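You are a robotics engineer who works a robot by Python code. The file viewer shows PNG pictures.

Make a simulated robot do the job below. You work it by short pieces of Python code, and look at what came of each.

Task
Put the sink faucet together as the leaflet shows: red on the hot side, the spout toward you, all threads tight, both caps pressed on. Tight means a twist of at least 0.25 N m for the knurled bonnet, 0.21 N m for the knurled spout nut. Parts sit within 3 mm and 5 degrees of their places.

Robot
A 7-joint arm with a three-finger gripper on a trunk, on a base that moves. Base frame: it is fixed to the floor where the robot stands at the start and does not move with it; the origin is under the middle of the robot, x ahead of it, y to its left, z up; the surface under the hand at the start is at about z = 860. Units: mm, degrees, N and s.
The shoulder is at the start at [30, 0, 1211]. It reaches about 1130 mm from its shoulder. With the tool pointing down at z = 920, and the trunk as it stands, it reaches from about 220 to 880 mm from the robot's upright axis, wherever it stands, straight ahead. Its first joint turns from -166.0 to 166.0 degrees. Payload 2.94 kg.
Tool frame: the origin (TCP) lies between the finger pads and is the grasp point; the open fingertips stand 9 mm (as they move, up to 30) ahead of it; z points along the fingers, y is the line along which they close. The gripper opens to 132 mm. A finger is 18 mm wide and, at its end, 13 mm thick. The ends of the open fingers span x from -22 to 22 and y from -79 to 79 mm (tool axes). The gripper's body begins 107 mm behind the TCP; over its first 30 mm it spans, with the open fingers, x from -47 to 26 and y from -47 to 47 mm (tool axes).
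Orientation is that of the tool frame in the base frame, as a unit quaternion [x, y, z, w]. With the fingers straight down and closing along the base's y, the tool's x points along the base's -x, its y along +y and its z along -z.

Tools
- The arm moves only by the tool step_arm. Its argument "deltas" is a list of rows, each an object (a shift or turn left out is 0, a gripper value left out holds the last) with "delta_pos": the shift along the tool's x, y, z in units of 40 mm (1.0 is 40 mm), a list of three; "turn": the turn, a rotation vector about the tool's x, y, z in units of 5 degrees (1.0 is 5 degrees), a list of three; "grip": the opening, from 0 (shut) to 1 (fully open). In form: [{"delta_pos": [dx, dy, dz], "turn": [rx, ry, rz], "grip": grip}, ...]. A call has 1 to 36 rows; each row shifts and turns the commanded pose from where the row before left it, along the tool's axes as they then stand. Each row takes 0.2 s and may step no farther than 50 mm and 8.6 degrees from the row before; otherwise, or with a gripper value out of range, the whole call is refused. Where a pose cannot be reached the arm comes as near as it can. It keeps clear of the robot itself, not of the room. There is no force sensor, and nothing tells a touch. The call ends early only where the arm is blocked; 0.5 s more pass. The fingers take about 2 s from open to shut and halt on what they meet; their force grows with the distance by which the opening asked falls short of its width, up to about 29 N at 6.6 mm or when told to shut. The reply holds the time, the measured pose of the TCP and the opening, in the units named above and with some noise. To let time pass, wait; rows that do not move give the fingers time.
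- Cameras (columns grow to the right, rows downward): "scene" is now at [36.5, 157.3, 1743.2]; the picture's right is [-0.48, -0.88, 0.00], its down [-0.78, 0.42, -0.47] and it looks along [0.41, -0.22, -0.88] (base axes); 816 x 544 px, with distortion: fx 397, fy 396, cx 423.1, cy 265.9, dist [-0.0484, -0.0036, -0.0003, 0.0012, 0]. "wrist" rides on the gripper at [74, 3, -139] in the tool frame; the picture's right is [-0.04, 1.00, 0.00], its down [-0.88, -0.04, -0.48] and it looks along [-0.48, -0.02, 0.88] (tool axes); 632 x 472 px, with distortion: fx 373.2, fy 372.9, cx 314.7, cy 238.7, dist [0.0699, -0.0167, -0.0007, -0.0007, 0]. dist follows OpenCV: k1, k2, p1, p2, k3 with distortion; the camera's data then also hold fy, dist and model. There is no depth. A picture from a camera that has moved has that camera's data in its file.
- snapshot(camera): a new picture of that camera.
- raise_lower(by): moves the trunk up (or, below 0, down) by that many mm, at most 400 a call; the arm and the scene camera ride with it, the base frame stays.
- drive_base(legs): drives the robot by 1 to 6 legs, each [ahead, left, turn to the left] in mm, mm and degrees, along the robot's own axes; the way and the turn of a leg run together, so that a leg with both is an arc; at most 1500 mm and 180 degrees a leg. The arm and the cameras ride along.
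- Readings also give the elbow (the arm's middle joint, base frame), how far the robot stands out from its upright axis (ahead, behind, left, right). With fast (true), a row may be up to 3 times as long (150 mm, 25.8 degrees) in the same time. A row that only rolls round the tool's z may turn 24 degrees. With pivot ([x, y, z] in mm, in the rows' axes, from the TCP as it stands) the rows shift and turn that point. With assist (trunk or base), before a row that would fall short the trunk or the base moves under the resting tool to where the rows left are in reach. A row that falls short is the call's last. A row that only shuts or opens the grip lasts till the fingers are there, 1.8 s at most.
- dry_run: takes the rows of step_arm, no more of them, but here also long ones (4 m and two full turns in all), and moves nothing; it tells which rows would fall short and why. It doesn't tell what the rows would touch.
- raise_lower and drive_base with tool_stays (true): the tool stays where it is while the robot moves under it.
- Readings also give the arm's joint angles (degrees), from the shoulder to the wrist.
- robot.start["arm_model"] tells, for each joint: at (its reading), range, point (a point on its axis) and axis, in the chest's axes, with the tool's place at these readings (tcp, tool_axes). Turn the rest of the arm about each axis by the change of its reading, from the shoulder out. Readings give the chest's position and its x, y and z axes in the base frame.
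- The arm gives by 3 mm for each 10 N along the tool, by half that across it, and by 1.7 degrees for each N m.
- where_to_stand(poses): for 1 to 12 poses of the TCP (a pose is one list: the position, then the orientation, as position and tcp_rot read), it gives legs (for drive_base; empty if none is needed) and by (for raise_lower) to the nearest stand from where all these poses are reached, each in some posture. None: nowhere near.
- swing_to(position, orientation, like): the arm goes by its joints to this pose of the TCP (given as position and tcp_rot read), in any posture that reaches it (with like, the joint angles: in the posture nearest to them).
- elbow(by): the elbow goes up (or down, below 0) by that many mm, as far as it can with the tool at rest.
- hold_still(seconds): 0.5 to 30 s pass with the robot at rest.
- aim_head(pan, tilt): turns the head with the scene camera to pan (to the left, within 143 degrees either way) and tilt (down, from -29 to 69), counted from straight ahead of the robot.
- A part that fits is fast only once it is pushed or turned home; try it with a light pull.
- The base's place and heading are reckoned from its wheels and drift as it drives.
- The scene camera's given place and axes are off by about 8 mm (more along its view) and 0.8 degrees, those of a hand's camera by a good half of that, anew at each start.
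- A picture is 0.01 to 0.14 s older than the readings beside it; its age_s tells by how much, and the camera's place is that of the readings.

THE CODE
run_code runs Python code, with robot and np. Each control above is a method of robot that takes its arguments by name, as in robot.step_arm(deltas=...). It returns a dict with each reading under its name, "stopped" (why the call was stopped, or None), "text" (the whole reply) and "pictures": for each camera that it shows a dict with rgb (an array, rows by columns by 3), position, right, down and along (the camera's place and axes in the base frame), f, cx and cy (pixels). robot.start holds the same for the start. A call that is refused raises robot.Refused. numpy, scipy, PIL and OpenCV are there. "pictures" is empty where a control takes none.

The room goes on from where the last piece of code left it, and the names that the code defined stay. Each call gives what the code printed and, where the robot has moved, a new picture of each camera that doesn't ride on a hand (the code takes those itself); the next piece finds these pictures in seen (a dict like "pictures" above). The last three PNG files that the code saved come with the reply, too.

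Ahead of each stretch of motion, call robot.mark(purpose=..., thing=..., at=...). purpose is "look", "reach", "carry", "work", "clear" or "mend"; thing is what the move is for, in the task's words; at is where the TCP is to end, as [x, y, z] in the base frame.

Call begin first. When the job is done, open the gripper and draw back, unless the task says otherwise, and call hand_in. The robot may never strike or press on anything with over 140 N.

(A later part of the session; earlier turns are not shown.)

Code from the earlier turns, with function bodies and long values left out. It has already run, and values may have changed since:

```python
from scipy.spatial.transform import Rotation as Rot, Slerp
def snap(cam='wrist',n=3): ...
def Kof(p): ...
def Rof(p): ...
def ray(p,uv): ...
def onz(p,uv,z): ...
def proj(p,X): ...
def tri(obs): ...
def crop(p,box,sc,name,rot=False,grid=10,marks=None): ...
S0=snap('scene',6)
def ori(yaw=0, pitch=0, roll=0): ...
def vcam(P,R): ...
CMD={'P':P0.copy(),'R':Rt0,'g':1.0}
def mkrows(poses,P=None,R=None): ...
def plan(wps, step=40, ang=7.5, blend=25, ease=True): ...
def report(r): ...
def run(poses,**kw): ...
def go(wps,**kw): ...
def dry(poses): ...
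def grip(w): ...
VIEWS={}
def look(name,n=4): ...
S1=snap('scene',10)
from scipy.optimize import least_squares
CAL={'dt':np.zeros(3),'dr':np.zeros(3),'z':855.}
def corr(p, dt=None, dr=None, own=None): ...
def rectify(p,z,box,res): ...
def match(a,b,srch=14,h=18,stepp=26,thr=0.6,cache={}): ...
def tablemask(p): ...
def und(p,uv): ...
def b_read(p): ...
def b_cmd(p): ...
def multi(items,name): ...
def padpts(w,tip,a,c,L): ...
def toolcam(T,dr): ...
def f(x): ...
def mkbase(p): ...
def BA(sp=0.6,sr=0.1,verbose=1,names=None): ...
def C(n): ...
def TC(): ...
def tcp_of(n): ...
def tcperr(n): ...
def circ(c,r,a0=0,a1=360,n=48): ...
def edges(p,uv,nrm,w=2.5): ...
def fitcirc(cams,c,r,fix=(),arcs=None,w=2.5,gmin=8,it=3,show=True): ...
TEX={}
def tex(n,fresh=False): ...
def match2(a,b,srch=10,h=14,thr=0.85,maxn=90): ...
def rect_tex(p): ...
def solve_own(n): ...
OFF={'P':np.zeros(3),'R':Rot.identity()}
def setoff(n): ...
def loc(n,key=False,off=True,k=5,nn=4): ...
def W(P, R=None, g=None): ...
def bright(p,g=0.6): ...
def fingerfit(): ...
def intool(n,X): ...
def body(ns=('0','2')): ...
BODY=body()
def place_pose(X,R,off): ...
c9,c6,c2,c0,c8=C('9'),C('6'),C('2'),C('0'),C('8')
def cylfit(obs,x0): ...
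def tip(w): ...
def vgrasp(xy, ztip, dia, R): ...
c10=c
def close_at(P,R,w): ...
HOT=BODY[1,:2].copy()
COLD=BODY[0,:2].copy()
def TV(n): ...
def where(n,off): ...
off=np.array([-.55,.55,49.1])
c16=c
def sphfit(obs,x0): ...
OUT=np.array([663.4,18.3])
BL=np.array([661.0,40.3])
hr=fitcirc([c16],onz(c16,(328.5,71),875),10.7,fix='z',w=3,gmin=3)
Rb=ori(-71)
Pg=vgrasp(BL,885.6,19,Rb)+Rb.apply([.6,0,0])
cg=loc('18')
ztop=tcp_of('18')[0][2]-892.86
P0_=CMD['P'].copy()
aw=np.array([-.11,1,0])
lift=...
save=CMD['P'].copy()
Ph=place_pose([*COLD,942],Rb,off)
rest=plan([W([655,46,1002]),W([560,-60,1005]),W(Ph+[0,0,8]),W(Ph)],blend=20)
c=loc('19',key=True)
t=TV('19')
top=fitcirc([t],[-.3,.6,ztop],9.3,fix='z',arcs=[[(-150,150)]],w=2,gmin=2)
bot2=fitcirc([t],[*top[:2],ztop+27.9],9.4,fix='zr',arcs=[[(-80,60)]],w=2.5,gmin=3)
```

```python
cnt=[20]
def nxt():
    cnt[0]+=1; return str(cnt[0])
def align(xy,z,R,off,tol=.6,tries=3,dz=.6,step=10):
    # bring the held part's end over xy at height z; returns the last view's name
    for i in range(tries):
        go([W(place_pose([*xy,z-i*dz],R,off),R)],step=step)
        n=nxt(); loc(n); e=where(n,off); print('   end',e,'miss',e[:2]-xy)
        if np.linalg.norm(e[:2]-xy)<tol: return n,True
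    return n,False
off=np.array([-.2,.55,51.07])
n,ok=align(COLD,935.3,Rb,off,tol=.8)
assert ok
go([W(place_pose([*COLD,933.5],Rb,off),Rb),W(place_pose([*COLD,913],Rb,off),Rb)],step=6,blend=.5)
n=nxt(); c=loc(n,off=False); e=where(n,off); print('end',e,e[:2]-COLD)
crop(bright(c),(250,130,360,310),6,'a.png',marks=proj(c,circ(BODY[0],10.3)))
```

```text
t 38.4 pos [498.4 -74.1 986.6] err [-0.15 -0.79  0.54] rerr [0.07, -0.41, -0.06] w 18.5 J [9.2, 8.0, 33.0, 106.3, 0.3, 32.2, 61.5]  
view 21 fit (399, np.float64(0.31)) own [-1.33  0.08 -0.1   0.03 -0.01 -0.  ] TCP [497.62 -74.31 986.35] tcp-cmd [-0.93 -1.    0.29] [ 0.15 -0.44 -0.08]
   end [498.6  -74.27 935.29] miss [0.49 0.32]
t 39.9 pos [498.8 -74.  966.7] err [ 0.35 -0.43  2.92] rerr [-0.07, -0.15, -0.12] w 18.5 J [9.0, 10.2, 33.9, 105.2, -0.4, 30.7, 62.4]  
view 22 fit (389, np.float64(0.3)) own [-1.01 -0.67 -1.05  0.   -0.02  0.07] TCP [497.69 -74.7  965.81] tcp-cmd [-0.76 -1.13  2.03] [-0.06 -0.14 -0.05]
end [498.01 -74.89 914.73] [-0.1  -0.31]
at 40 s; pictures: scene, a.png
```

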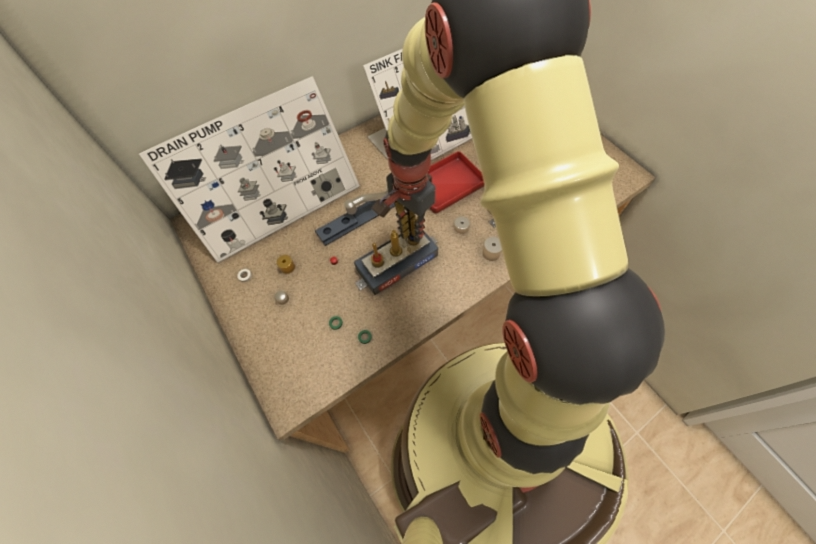

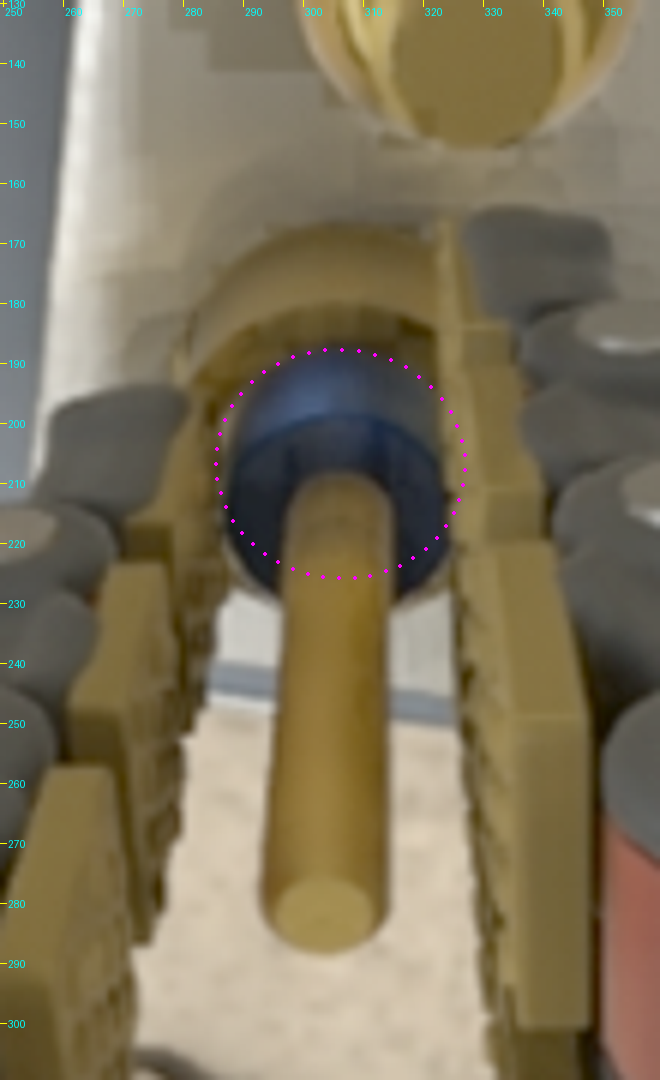

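```python
c0,c2,c3,c6=C('0'),C('2'),C('3'),C('6')
ZT=CAL['z']
pairs=[([*COLD,933],(412.8,234.5)),([*HOT,933],(376.3,257.2)),([372.8,285.3,867],(295.3,360.5)),([322.7,294.8,867],(299.3,383)),([422.5,275.8,867],(291.5,339)),
 (tri([(c0,(236.4,130.3)),(c2,(78.3,170.5))])[0],(461.8,220.7)),(tri([(c0,(190.8,30.6)),(c6,(208.8,354.7))])[0],(493.6,242.3)),
 ([679.7,-107.7,903.8],(391.2,184.3)),(tri([(c0,(597,203)),(c2,(570.7,240.5)),(c3,(289.5,431.8))])[0],(282.5,259.2)),
 (tri([(c0,(165.3,104.6)),(c6,(281.8,368))])[0],(493.8,220.6)),(tri([(c0,(296,281.5)),(C('1'),(488.8,22.3))])[0],(404,173)),
 (onz(c0,(4,221),ZT+9),(538,150)),(onz(C('1'),(110.8,38.5),ZT+1),(514,114)),(onz(c3,(399,411),ZT+7),(242,272.7))]
X=np.array([p[0] for p in pairs],float);U=np.array([p[1] for p in pairs],float)
def scor(S,x): return corr(S,x[:3],x[3:6])
s=least_squares(lambda x: np.r_[(proj(scor(S0,x),X)-U).ravel()/.5,x[:3]/8,x[3:]/.8],np.zeros(6),loss='soft_l1'); SC=s.x; print(SC,(s.fun[:-6]*.5).round(1))
s0=scor(S0,SC); s1=scor(S1,SC)
for n_,uv,z in [('blk1',(492.4,164.2),ZT+4),('blk2',(552,184.7),ZT+4),('h2',(483.3,143.3),ZT+27),('sl2',(564.8,209),ZT+47),('bon2',(580.5,189.5),ZT+33),('wash2',(566.7,164.7),ZT+7),('bluecap',(538,150),ZT+9),('trayNR',(485,176),ZT+22),('trayFR',(458,149.5),ZT+22),('rackNL',(515.5,150),ZT+6),('rackFL',(502.5,138.5),ZT+6),('rackNR',(550,129.5),ZT+6)]: print(n_,onz(s1,uv,z))
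print('blk1',tri([(s1,(492.4,164.2)),(c6,(403.7,433))]))
for n_,a,b in [('plate FL',(484.3,186),(156,172)),('plate NL',(517,217.3),(110.5,51.3)),('knobN',(521,201),(72,71.5)),('knobF',(494.5,175.7),(119.5,176.5)),('cap',(526.5,166),(5,146))]: print(n_,tri([(s1,a),(c0,b)]))
print('plate NR',onz(s1,(557.7,191.7),940))
```

```text
[ 5.64 -1.52 23.61 -0.14 -0.06 -0.37] [-0.1 -0.  -0.2 -0.9  0.  -0.2  0.1 -0.2 -0.   0.1  0.1 -0.   0.1  0.7  0.4  0.1 -0.2 -0.1  0.5  0.2 -2.1 -0.4 -0.   0.8 -0.2 -0.3  0.2  0.6]
blk1 [ 638.38 -406.28  863.08]
blk2 [ 496.75 -510.17  863.08]
h2 [ 701.43 -412.79  886.08]
sl2 [ 395.46 -457.56  906.08]
bon2 [ 431.97 -545.5   892.08]
wash2 [ 533.42 -590.45  866.08]
bluecap [ 617.08 -550.47  868.08]
trayNR [ 600.01 -353.21  881.08]
trayFR [ 719.67 -339.34  881.08]
rackNL [ 650.47 -494.78  865.08]
rackFL [ 707.02 -487.64  865.08]
rackNR [ 669.75 -636.28  865.08]
blk1 (array([ 637.71, -405.63,  864.13]), [array([-0., -0.]), array([-0., -0.])])
plate FL (array([ 528.04, -293.4 ,  950.66]), [array([ 0.1, -0. ]), array([0.3, 0. ])])
plate NL (array([ 415.24, -310.96,  943.33]), [array([-1. ,  0.5]), array([-3.2, -0.5])])
knobN (array([ 428.95, -324.66,  984.46]), [array([ 0., -0.]), array([0.2, 0. ])])
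knobF (array([ 519.67, -311.52,  987.73]), [array([ 0.2, -0.1]), array([ 0.7, -0. ])])
cap (array([ 475.56, -359.64, 1040.07]), [array([ 0.3, -0.4]), array([ 1.8, -0.5])])
plate NR [ 431.65 -450.53  940.  ]
at 40 s; pictures: none, as the robot has not moved
```

```python
def release(w,dz=1.5):
    P=CMD['P']+[0,0,dz]; run([(P,CMD['R'],w/132),(P,CMD['R'],None),(P,CMD['R'],None)])
robot.mark(purpose='clear',thing='blue cartridge',at=[*COLD,1035])
release(30)
robot.mark(purpose='reach',thing='black packing ring',at=[638,-406,890])
wp=[W([*COLD,1034]),W([520,-100,1040]),W([610,-250,1030]),W([638,-406,950],ori(-72),30)]
pl=plan(wp,blend=10); dry(pl); run(pl)
n=nxt(); c=loc(n,key=True); vR1=n
crop(bright(c,.8),(0,0,632,472),2.4,'a.png',grid=20)
```

```text
t 40.6 pos [498.2 -74.  964.9] err [-0.25 -0.43 -0.38] rerr [0.09, -0.13, 0.04] w 29.0 J [9.1, 10.1, 34.0, 105.4, -0.3, 30.6, 62.1]  
every row is in reach
t 43.8 pos [ 640.5 -407.1  948.3] err [ 1.57 -2.1  -1.41] rerr [0.23, 0.06, 0.31] w 29.8 J [33.7, 43.7, 19.6, 63.6, -0.2, 53.2, 38.0]  
view 23 fit (162, np.float64(0.34)) own [-1.14  0.09  0.41  0.01  0.13 -0.01] TCP [ 639.41 -407.24  949.48] tcp-cmd [ 0.48 -2.24 -0.23] [0.25 0.17 0.29]
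at 44 s; pictures: scene, a.png
```

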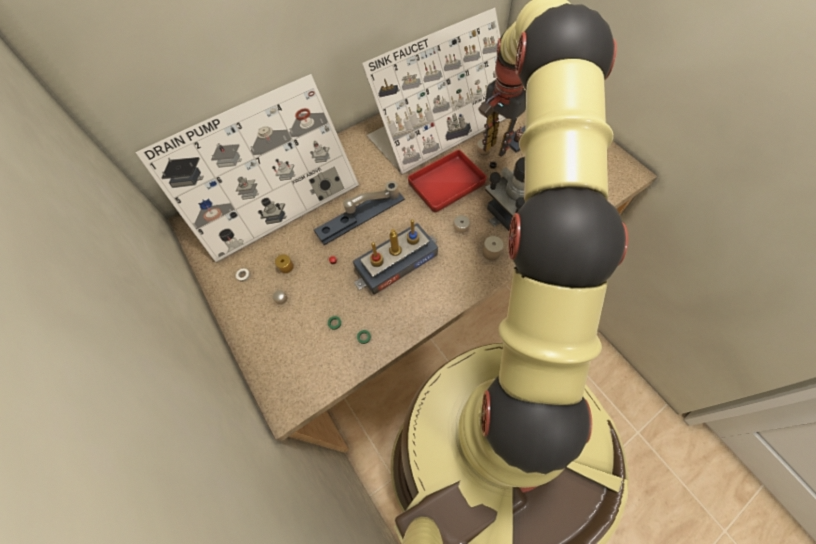

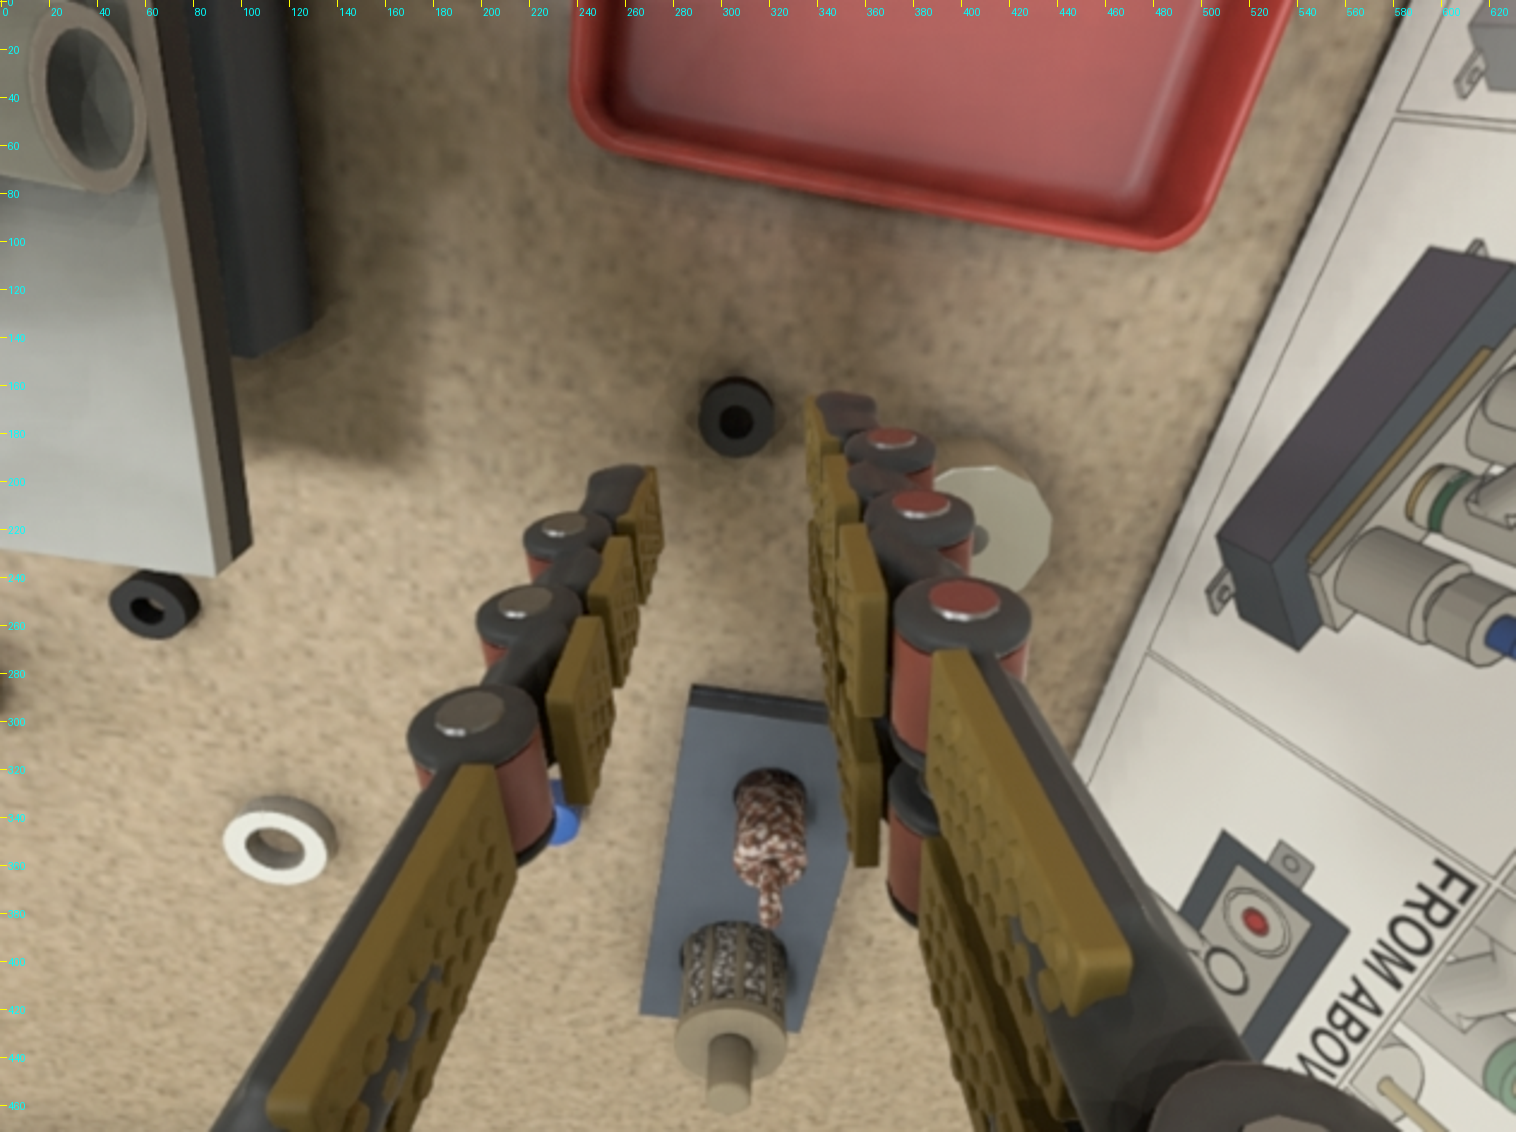

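```python
BA(); TEX.clear(); setoff(vR1); c=C(vR1); c6=C('6'); ZT=CAL['z']
X=tri([(c,(306.7,175.7)),(c6,(404.2,434.5))]); print(X)
ri=fitcirc([c],onz(c,(306.7,175.7),ZT+8),4.3,fix='z',w=2,gmin=2)
ro=fitcirc([c],ri[:3],9.4,fix='xyz',arcs=[[(200,380)]],w=2.5)
rb=fitcirc([c],[*ri[:2],ZT],9.4,fix='z',arcs=[[(30,190)]],w=2.5)
r2=onz(c,(61,253),ZT+8); print(r2)
multi([(bright(c,.45),(280,150,335,200),12,proj(c,np.r_[circ(ri,ri[3],n=24),circ(ro,ro[3],n=24),circ(rb,rb[3],n=24)])),(bright(c,.45),(35,225,95,275),12)],'a.png')
```

```text
T [  74.05    8.69 -137.44] dr [0.02 0.24 0.03] z 858.92 sd [0.26 0.41 0.55 0.02 0.03 0.04 0.67] rms 0.41 prior 55.0 n 23
(array([ 639.59, -408.83,  864.04]), [array([ 0.3, -0. ]), array([-0.1,  0. ])])
circle [ 639.09 -407.98  866.92    4.45] n [60] med 0.06
circle [ 639.09 -407.98  866.92    9.7 ] n [29] med 0.08
circle [ 639.11 -408.16  858.92    9.86] n [26] med 0.06
[ 495.33 -506.7   866.92]
at 44 s; pictures: a.png
```

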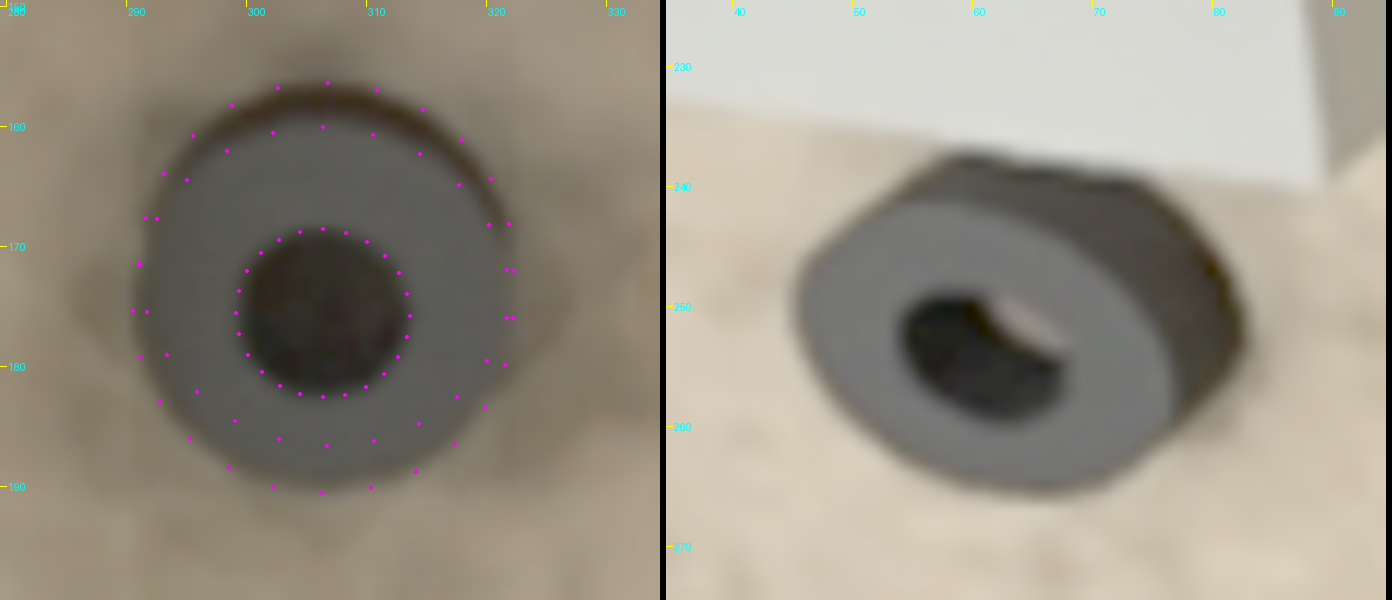

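```python
BODY=body(); HOT=BODY[1,:2].copy();COLD=BODY[0,:2].copy();POST=BODY[2,:2].copy()
Rr=ori(-72)
Pg=vgrasp(ri[:2]+[0,-.1],ZT+1.5,19.5,Rr)
go([W(Pg+[0,0,30],Rr),W(Pg,Rr)],step=22)
n=nxt(); c=loc(n,key=True); print(Pg)
rr=fitcirc([C(vR1),c],ri[:3],4.45,w=2,gmin=1.5)
print(intool(n,rr[:3]))
crop(bright(c,.5),(240,150,370,280),7,'a.png',marks=proj(c,circ(rr,rr[3],n=24)))
```

```text
circle [498.79 -74.78 932.82  10.28] n [60, 58] med 0.05
circle [487.1   26.59 932.88  10.32] n [60, 60] med 0.05
circle [ 493.07  -24.02 1000.21    4.42] n [55, 41] med 0.14
t 45.8 pos [ 637.9 -408.   890.3] err [ 0.51 -1.97  0.26] rerr [0.09, 0.1, 0.08] w 29.8 J [33.9, 47.2, 21.5, 62.8, -0.1, 48.0, 38.3]  
view 24 fit (212, np.float64(0.36)) own [ 0.66 -0.07  0.5   0.02  0.03 -0.06] TCP [ 638.06 -408.17  890.79] tcp-cmd [ 0.67 -2.14  0.75] [0.09 0.14 0.11]
[ 638.68 -408.21  889.87]
circle [ 639.12 -408.03  866.73    4.5 ] n [60, 60] med 0.07
[-0.13  1.08 24.07]
at 46 s; pictures: scene, a.png
```

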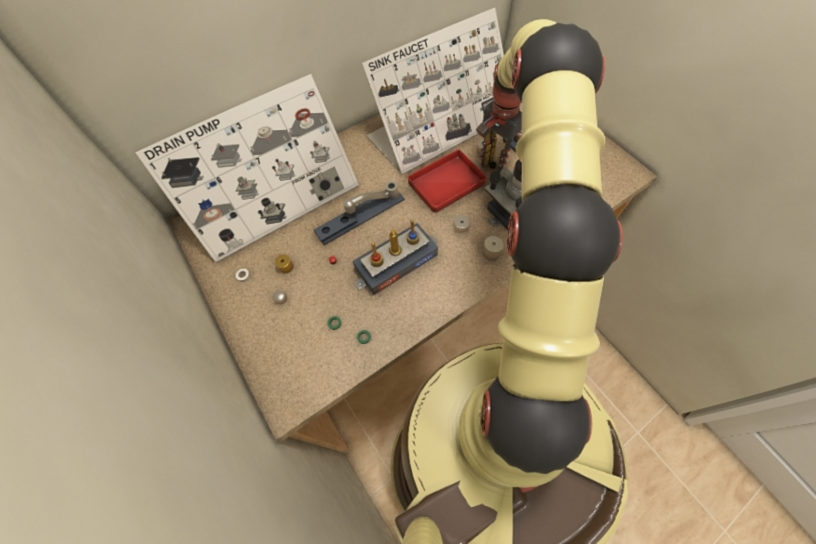

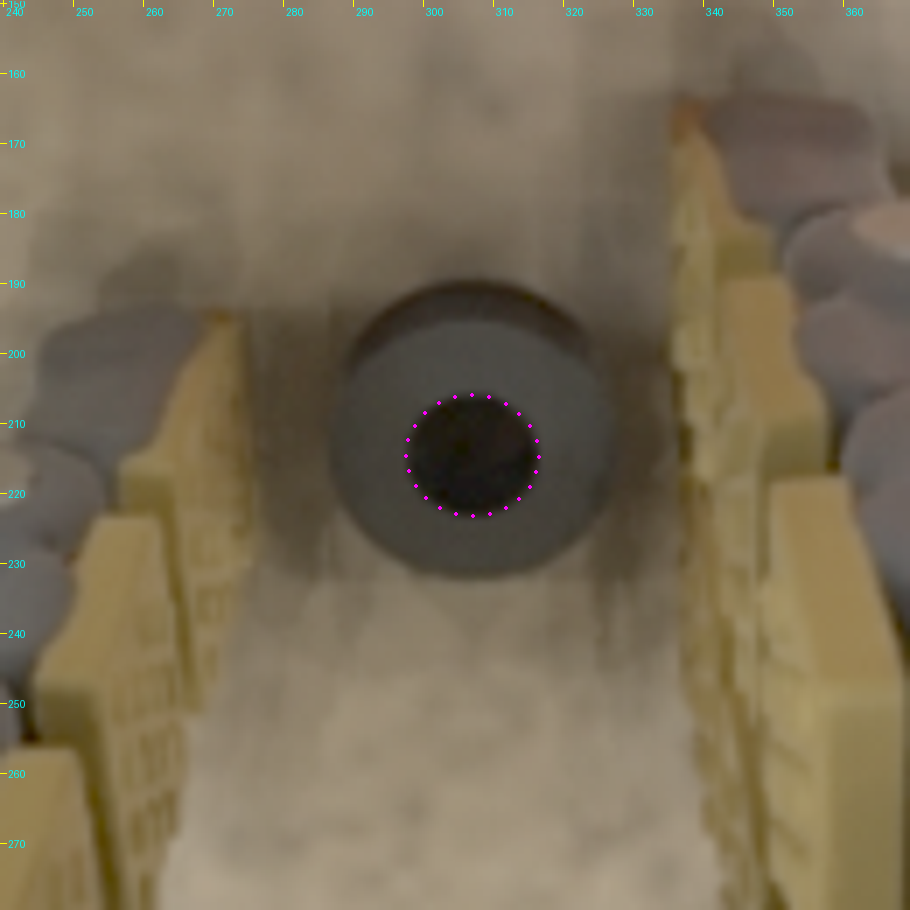

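```python
close_at(vgrasp(rr[:2],ZT+1.7,19.5,Rr),Rr,14.5)
n=nxt(); loc(n); ztop=tcp_of(n)[0][2]-rr[2]; print('ztop',ztop); ng=n
robot.mark(purpose='carry',thing='black packing ring',at=[*COLD,975])
off=np.array([0,.5,ztop+7.8])
P=tcp_of(n)[0]
go([W(P+[0,0,70]),W([600,-250,1060]),W(place_pose([*COLD,996.4+36],Rr,off))],blend=35)
n=nxt(); c=loc(n,key=True); t=TV(n)
hole=fitcirc([t],off-[0,0,7.8],4.5,fix='z',w=2,gmin=1.5)
multi([(bright(TV(ng),.5),(270,160,345,250),8),(bright(c,.6),(270,150,345,250),9,np.r_[proj(t,circ(hole,hole[3],n=24)),proj(c,circ([*COLD,996.4],3,n=16))])],'a.png')
```

```text
t 46.7 pos [ 638.1 -407.7  890.5] err [ 0.05 -1.67  1.18] rerr [-0.1, 0.27, -0.07] w 18.1 J [33.9, 47.5, 21.4, 62.6, -0.1, 48.1, 38.2]  
view 25 fit (295, np.float64(0.33)) own [ 0.09 -1.18 -0.01  0.08  0.01 -0.06] TCP [ 638.31 -408.75  889.43] tcp-cmd [ 0.26 -2.73  0.11] [-0.01  0.24 -0.05]
ztop 22.707575502766417
t 50.2 pos [ 498.1  -71.8 1066.2] err [0.05 0.4  3.41] rerr [-0.02, -0.21, -0.07] w 18.1 J [8.9, 0.8, 29.8, 105.9, 0.1, 42.9, 63.2]  
view 26 fit (368, np.float64(0.27)) own [-0.68  0.18 -0.45  0.02 -0.09  0.03] TCP [ 497.73  -71.84 1065.43] tcp-cmd [-0.33  0.37  2.64] [ 0.03 -0.26 -0.  ]
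circle [ 0.16  0.88 22.71  4.68] n [51] med 0.12
at 50 s; pictures: scene, a.png
```

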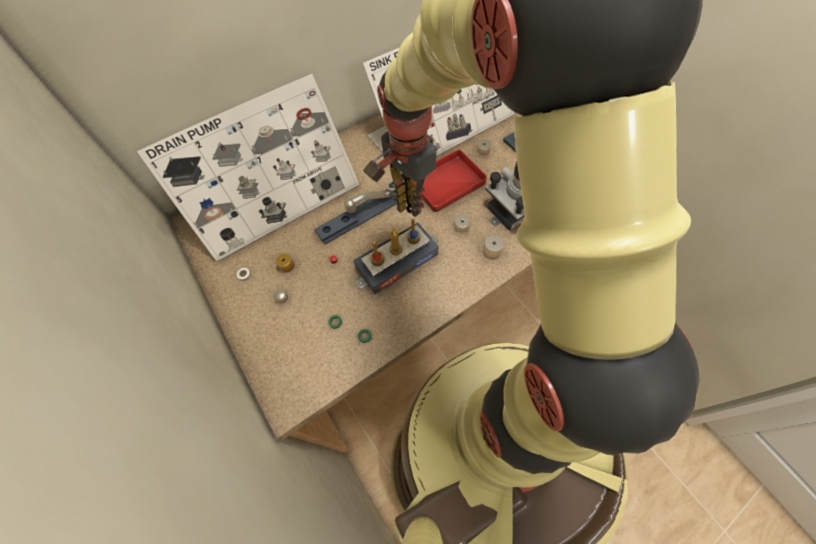

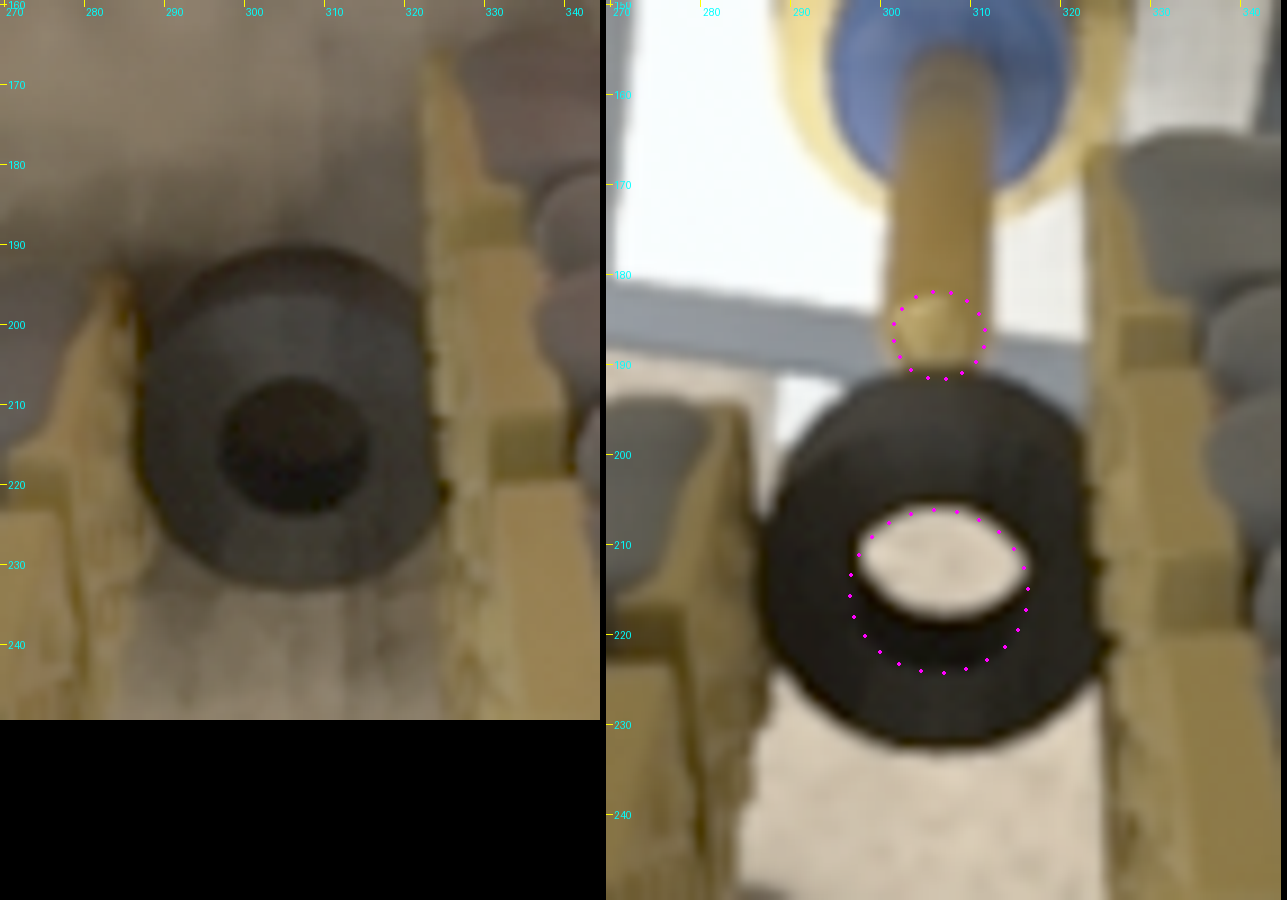

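```python
def ringfit(t,zt,h,ri_,ro_,x0=(0,.6),show=True):
    # outline of a held ring: bottom rim toward the camera, top rim away from it; and the see-through hole
    a=fitcirc([t],[*x0,zt+h],ro_,fix='zr',arcs=[[(-55,45)]],w=2.5,show=show)
    b=fitcirc([t],[*x0,zt],ro_,fix='zr',arcs=[[(125,235)]],w=2.5,show=show)
    c_=fitcirc([t],[*x0,zt],ri_,fix='zr',arcs=[[(-60,60)]],w=2.5,show=show)
    d=fitcirc([t],[*x0,zt+h],ri_,fix='zr',arcs=[[(120,240)]],w=2.5,show=show)
    return np.mean([a[:2],b[:2],c_[:2],d[:2]],0)
xy=ringfit(t,ztop,7.8,4.5,9.75); off=np.array([*xy,ztop+7.8]); print(off)
TIPC=onz(c,(306.0,186.6),996.3)[:2]; print(TIPC,COLD)
n,ok=align(TIPC,999.5,Rr,off,tol=.6,step=15)
assert ok
go([W(place_pose([*TIPC,996.5],Rr,off),Rr),W(place_pose([*TIPC,988],Rr,off),Rr)],step=5,blend=.3)
n=nxt(); c=loc(n,off=False); e=where(n,off); print('end',e,e[:2]-TIPC)
crop(bright(c,.6),(270,150,345,250),9,'a.png')
```

```text
circle [ 0.06  1.03 30.51  9.75] n [16] med 0.08
circle [ 0.22  0.96 22.71  9.75] n [18] med 0.08
circle [ 0.38  0.85 22.71  4.5 ] n [20] med 0.03
circle [-0.17  1.1  30.51  4.5 ] n [20] med 0.15
[ 0.12  0.99 30.51]
[498.47 -74.78] [498.79 -74.78]
t 51.4 pos [ 496.   -76.3 1029.7] err [-1.89 -0.73  2.33] rerr [0.03, -0.26, -0.03] w 18.1 J [9.3, 3.2, 31.9, 105.8, 0.0, 38.9, 62.7]  
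view 27 fit (358, np.float64(0.28)) own [-0.29 -0.19 -0.07 -0.05 -0.05 -0.05] TCP [ 496.72  -75.82 1029.37] tcp-cmd [-1.18 -0.25  1.99] [ 0.   -0.26 -0.09]
   end [497.62 -75.41 998.86] miss [-0.85 -0.63]
t 52.0 pos [ 497.5  -76.1 1028.5] err [-1.24 -1.15  1.09] rerr [-0.02, -0.1, -0.11] w 18.1 J [9.2, 3.5, 31.9, 105.5, 0.0, 38.9, 62.8]  
view 28 fit (362, np.float64(0.28)) own [ 0.38  1.18  0.17  0.01 -0.11 -0.01] TCP [ 498.18  -75.3  1028.71] tcp-cmd [-0.57 -0.35  1.29] [-0.04 -0.24 -0.19]
   end [499.07 -74.9  998.2 ] miss [ 0.6  -0.12]
t 52.5 pos [ 497.2  -75.2 1029.4] err [-0.93 -0.35  1.89] rerr [-0.04, -0.24, -0.21] w 18.1 J [9.3, 3.4, 31.9, 105.6, 0.0, 38.9, 62.8]  
view 29 fit (361, np.float64(0.28)) own [ 0.14  0.22 -0.33 -0.01 -0.09 -0.03] TCP [ 497.97  -75.29 1029.22] tcp-cmd [-0.16 -0.44  1.71] [-0.08 -0.28 -0.28]
   end [498.89 -74.89 998.72] miss [ 0.42 -0.11]
t 53.6 pos [ 497.3  -75.5 1018.6] err [-0.43 -0.74  1.8 ] rerr [-0.19, -0.05, 0.12] w 18.1 J [9.3, 4.1, 32.5, 105.5, 0.0, 37.7, 62.3]  
view 30 fit (367, np.float64(0.28)) own [ 0.2   0.09 -0.08  0.05 -0.14  0.01] TCP [ 497.86  -75.84 1018.99] tcp-cmd [ 0.13 -1.07  2.19] [-0.14 -0.26  0.14]
end [498.75 -75.44 988.48] [ 0.28 -0.66]
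at 54 s; pictures: scene, a.png
```

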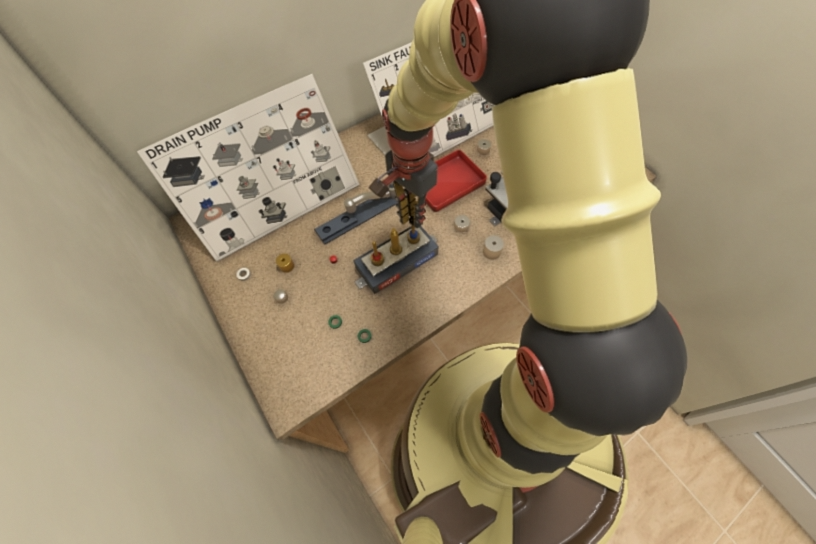

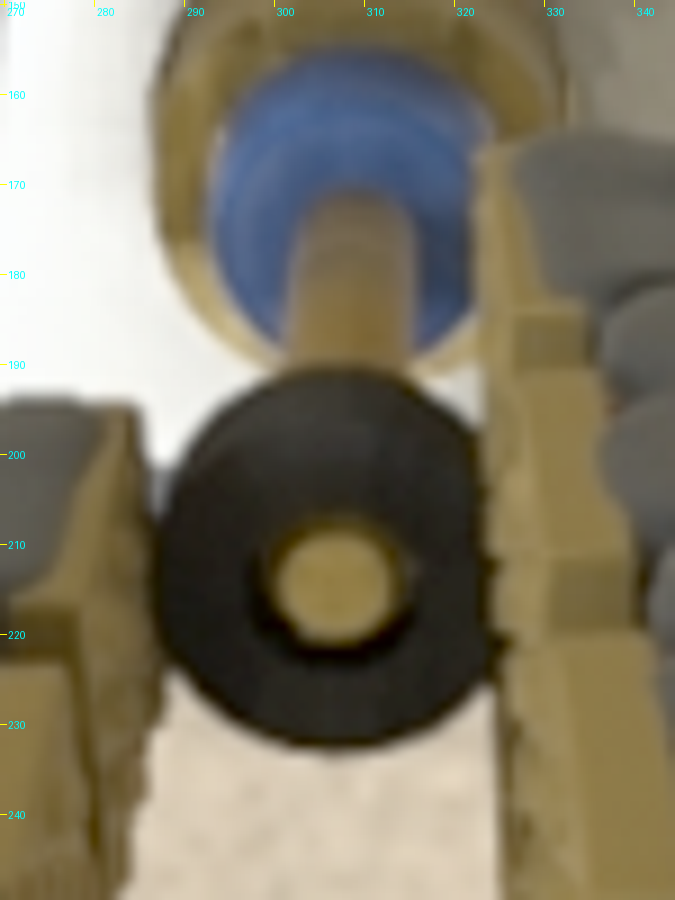

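```python
go([W(place_pose([*((TIPC+COLD)/2),943.0],Rr,off),Rr)],step=18)
n=nxt(); c=loc(n,off=False); e=where(n,off); print('end',e,e[:2]-COLD)
crop(bright(c,.6),(260,150,355,330),6,'a.png')
cr=C(vR1); c0=C('0'); c6=C('6')
print('plate FR',tri([(cr,(88.5,240)),(s1,(541,177))]),onz(cr,(88.5,240),950.7),'NR',onz(s1,(557.7,191.7),950.7),'NL',onz(s1,(517,217.3),950.7),onz(c0,(110.5,51.3),950.7))
print('knobR',onz(s1,(542,167),987))
for z in (1010,1020,1030,1040): print(z,onz(s1,(526.5,166),z),onz(c0,(5,146),z))
print('right wall',onz(s1,[(655,180),(606,133)],ZT), 'front',onz(S0,[(277,438)],ZT))
```

```text
t 55.0 pos [497.3 -73.5 973.5] err [-0.59  1.26  1.7 ] rerr [-0.17, -0.21, 0.11] w 18.1 J [9.2, 7.5, 35.3, 104.7, 0.0, 32.3, 62.4]  
view 31 fit (364, np.float64(0.32)) own [-0.58 -0.75 -0.14  0.01 -0.05 -0.05] TCP [496.99 -74.7  972.93] tcp-cmd [-0.9   0.06  1.14] [-0.14 -0.27  0.14]
end [497.88 -74.31 942.43] [-0.9   0.47]
plate FR (array([ 520.87, -481.4 ,  884.46]), [array([-1.2,  3.2]), array([-0.6,  0.5])]) [ 555.84 -431.68  950.7 ] NR [ 426.37 -442.42  950.7 ] NL [ 411.74 -309.52  950.7 ] [ 416.27 -304.84  950.7 ]
knobR [ 487.54 -428.64  987.  ]
1010 [ 493.78 -380.24 1010.  ] [ 483.6  -386.04 1010.  ]
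1020 [ 487.49 -372.9  1020.  ] [ 481.28 -377.84 1020.  ]
1030 [ 481.2  -365.56 1030.  ] [ 478.95 -369.64 1030.  ]
1040 [ 474.91 -358.22 1040.  ] [ 476.62 -361.44 1040.  ]
right wall [[ 372.2  -785.41  858.92]
 [ 581.27 -785.61  858.92]] front [[234.41 394.01 858.92]]
at 55 s; pictures: scene, a.png
```

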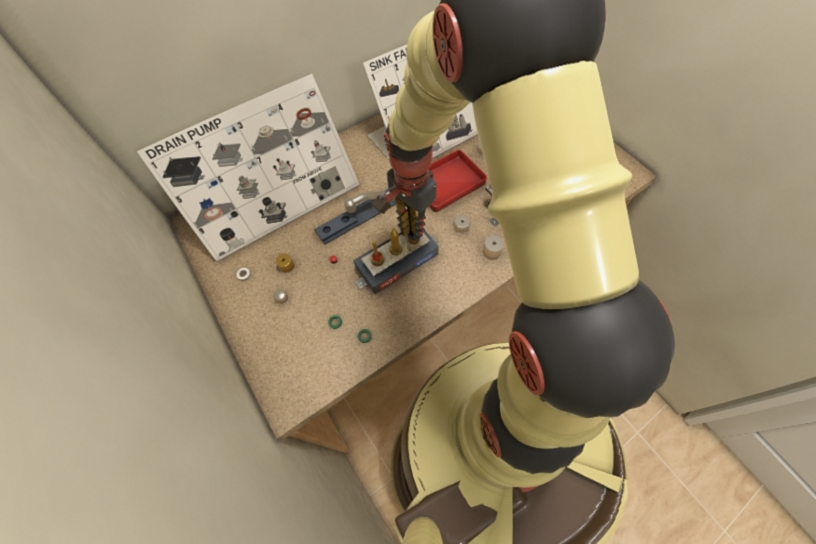

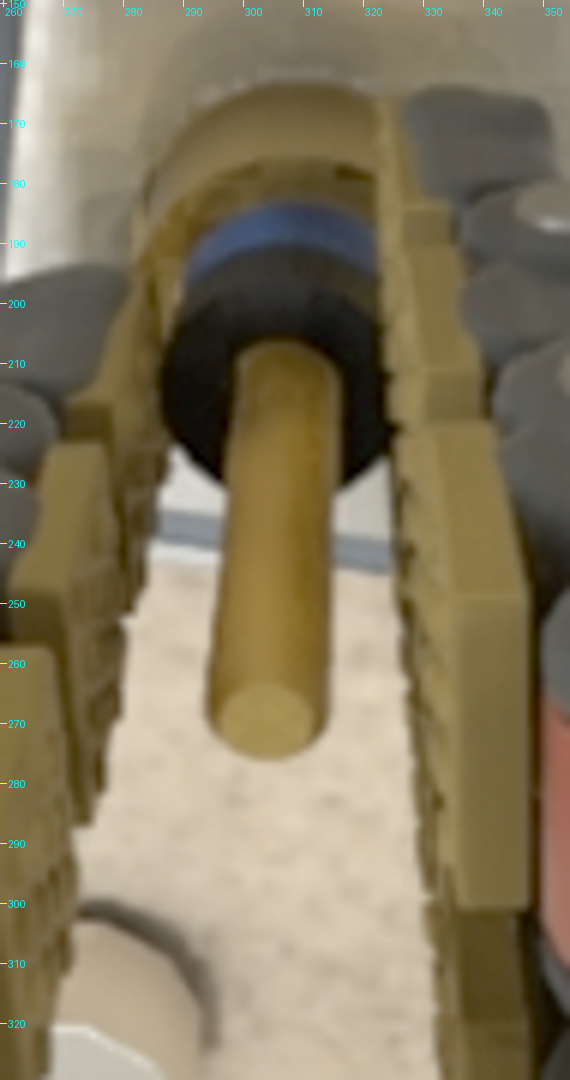

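```python
CONTACT={'8','14','15','22','31'}
def predict(P,recent=None):
    ns=[k for k in VIEWS if k not in CONTACT and k!='1' and 'own' in VIEWS[k]]
    E=[tcperr(k) for k in ns]; X=np.array([VIEWS[k]['Pc'] for k in ns]); Y=np.array([e[0] for e in E])
    def kern(A,B): d=((A[:,None]-B[None])**2/np.array([250,250,200])**2).sum(-1); return 1.5*np.exp(-d/2)+1
    return (kern(np.array([P],float),X)@np.linalg.solve(kern(X,X)+.4*np.eye(len(X)),Y))[0]
def Wp(P,R=None,g=None):
    # far waypoint: uses the learnt offset for that place
    return (np.array(P,float)-predict(P),R,g)
def setoff(n,k=.6):
    e,r=tcperr(n); OFF['P']=k*e+(1-k)*predict(VIEWS[n]['Pc']); OFF['R']=Rot.from_rotvec(r*.3,degrees=True)
robot.mark(purpose='clear',thing='black packing ring',at=[*COLD,1035])
release(30,dz=0)
robot.mark(purpose='reach',thing='black packing ring',at=[495,-507,890])
R0=ori(0)
wp=[W([*COLD,1034]),W([497,-200,1095]),Wp([495,-470,1095],ori(-5)),Wp([495,-510,1040],R0),Wp([495,-508,945],R0,29)]
pl=plan(wp,blend=25); dry(pl); run(pl)
n=nxt(); c=loc(n,key=True); vR2=n
crop(bright(c,.8),(0,0,632,472),2.4,'a.png',grid=20)
```

```text
t 56.1 pos [497.2 -73.1 973. ] err [-0.69  1.66  1.2 ] rerr [-0.19, -0.05, 0.12] w 29.6 J [9.1, 7.6, 35.3, 104.7, -0.1, 32.3, 62.5]  
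every row is in reach
t 60.5 pos [ 494.3 -508.2  945.5] err [-0.1  -1.96  0.67] rerr [0.0, -0.11, -0.23] w 29.6 J [47.7, 36.1, 24.8, 71.5, 0.1, 47.3, -47.6]  
view 32 fit (237, np.float64(0.36)) own [-0.73 -1.22  0.57  0.19  0.07  0.02] TCP [ 492.89 -508.19  946.63] tcp-cmd [-1.52 -1.94  1.8 ] [ 0.13 -0.09 -0.21]
at 61 s; pictures: scene, a.png
```

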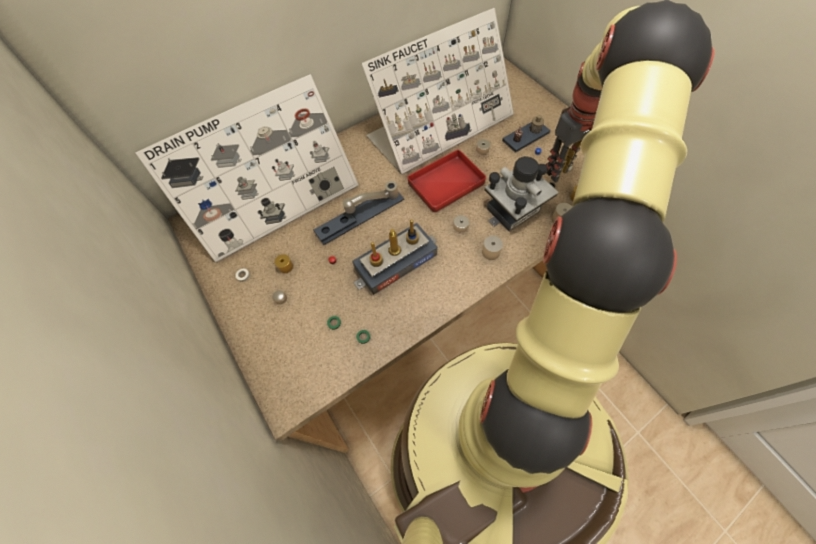

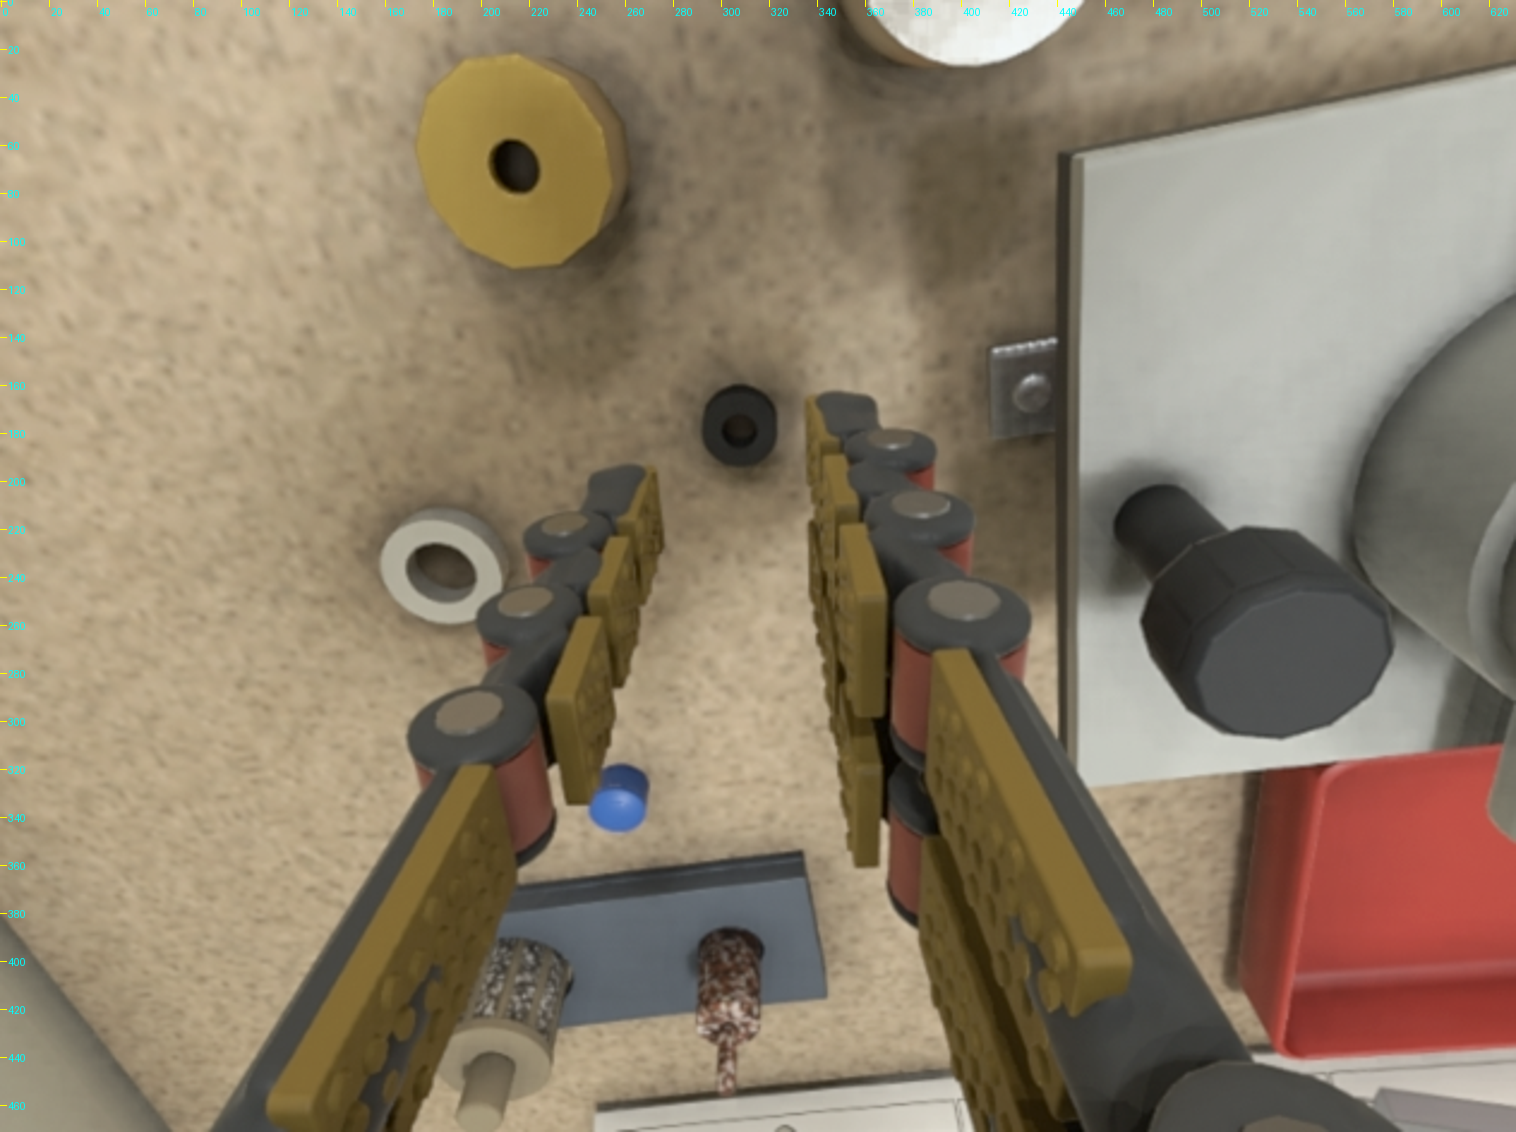

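```python
ri=fitcirc([c],onz(c,(307.8,178.5),ZT+7.8),4.5,fix='z',w=2,gmin=1.5)
print('pump edge',intool(n,onz(c,[(446,63),(448,327)],950.7)))
Pg=vgrasp(ri[:2],ZT+1.5,19.5,R0)
go([W(Pg+[0,0,30],R0),W(Pg,R0)],step=22)
n=nxt(); c=loc(n,key=True); print(Pg)
rr=fitcirc([C(vR2),c],ri[:3],4.45,w=2,gmin=1.5)
print(intool(n,rr[:3]))
X=tri([(C(vR2),(214.3,69)),(s1,(580.5,189.5))]); print(X)
crop(bright(c,.7),(0,0,632,472),2,'a.png',grid=20,marks=proj(c,circ(rr,rr[3],n=24)))
```

```text
circle [ 495.22 -507.75  866.72    4.52] n [60] med 0.04
pump edge [[ 63.62  49.56  -4.05]
 [-47.06  64.15  -3.85]]
t 62.4 pos [ 495.7 -507.7  889.6] err [-0.73 -1.43  1.29] rerr [0.04, -0.14, -0.29] w 29.6 J [47.6, 40.5, 26.2, 69.6, 0.1, 43.3, -47.5]  
view 33 fit (352, np.float64(0.39)) own [ 0.26 -0.28  0.28  0.07  0.07 -0.04] TCP [ 495.49 -508.3   889.99] tcp-cmd [-0.94 -2.04  1.68] [ 0.09 -0.1  -0.32]
[ 495.22 -508.18  889.87]
circle [ 495.06 -507.71  867.18    4.52] n [60, 60] med 0.06
[ 0.46  0.57 22.81]
(array([ 431.89, -546.7 ,  891.14]), [array([1.1, 1.3]), array([0.2, 0.1])])
at 62 s; pictures: scene, a.png
```

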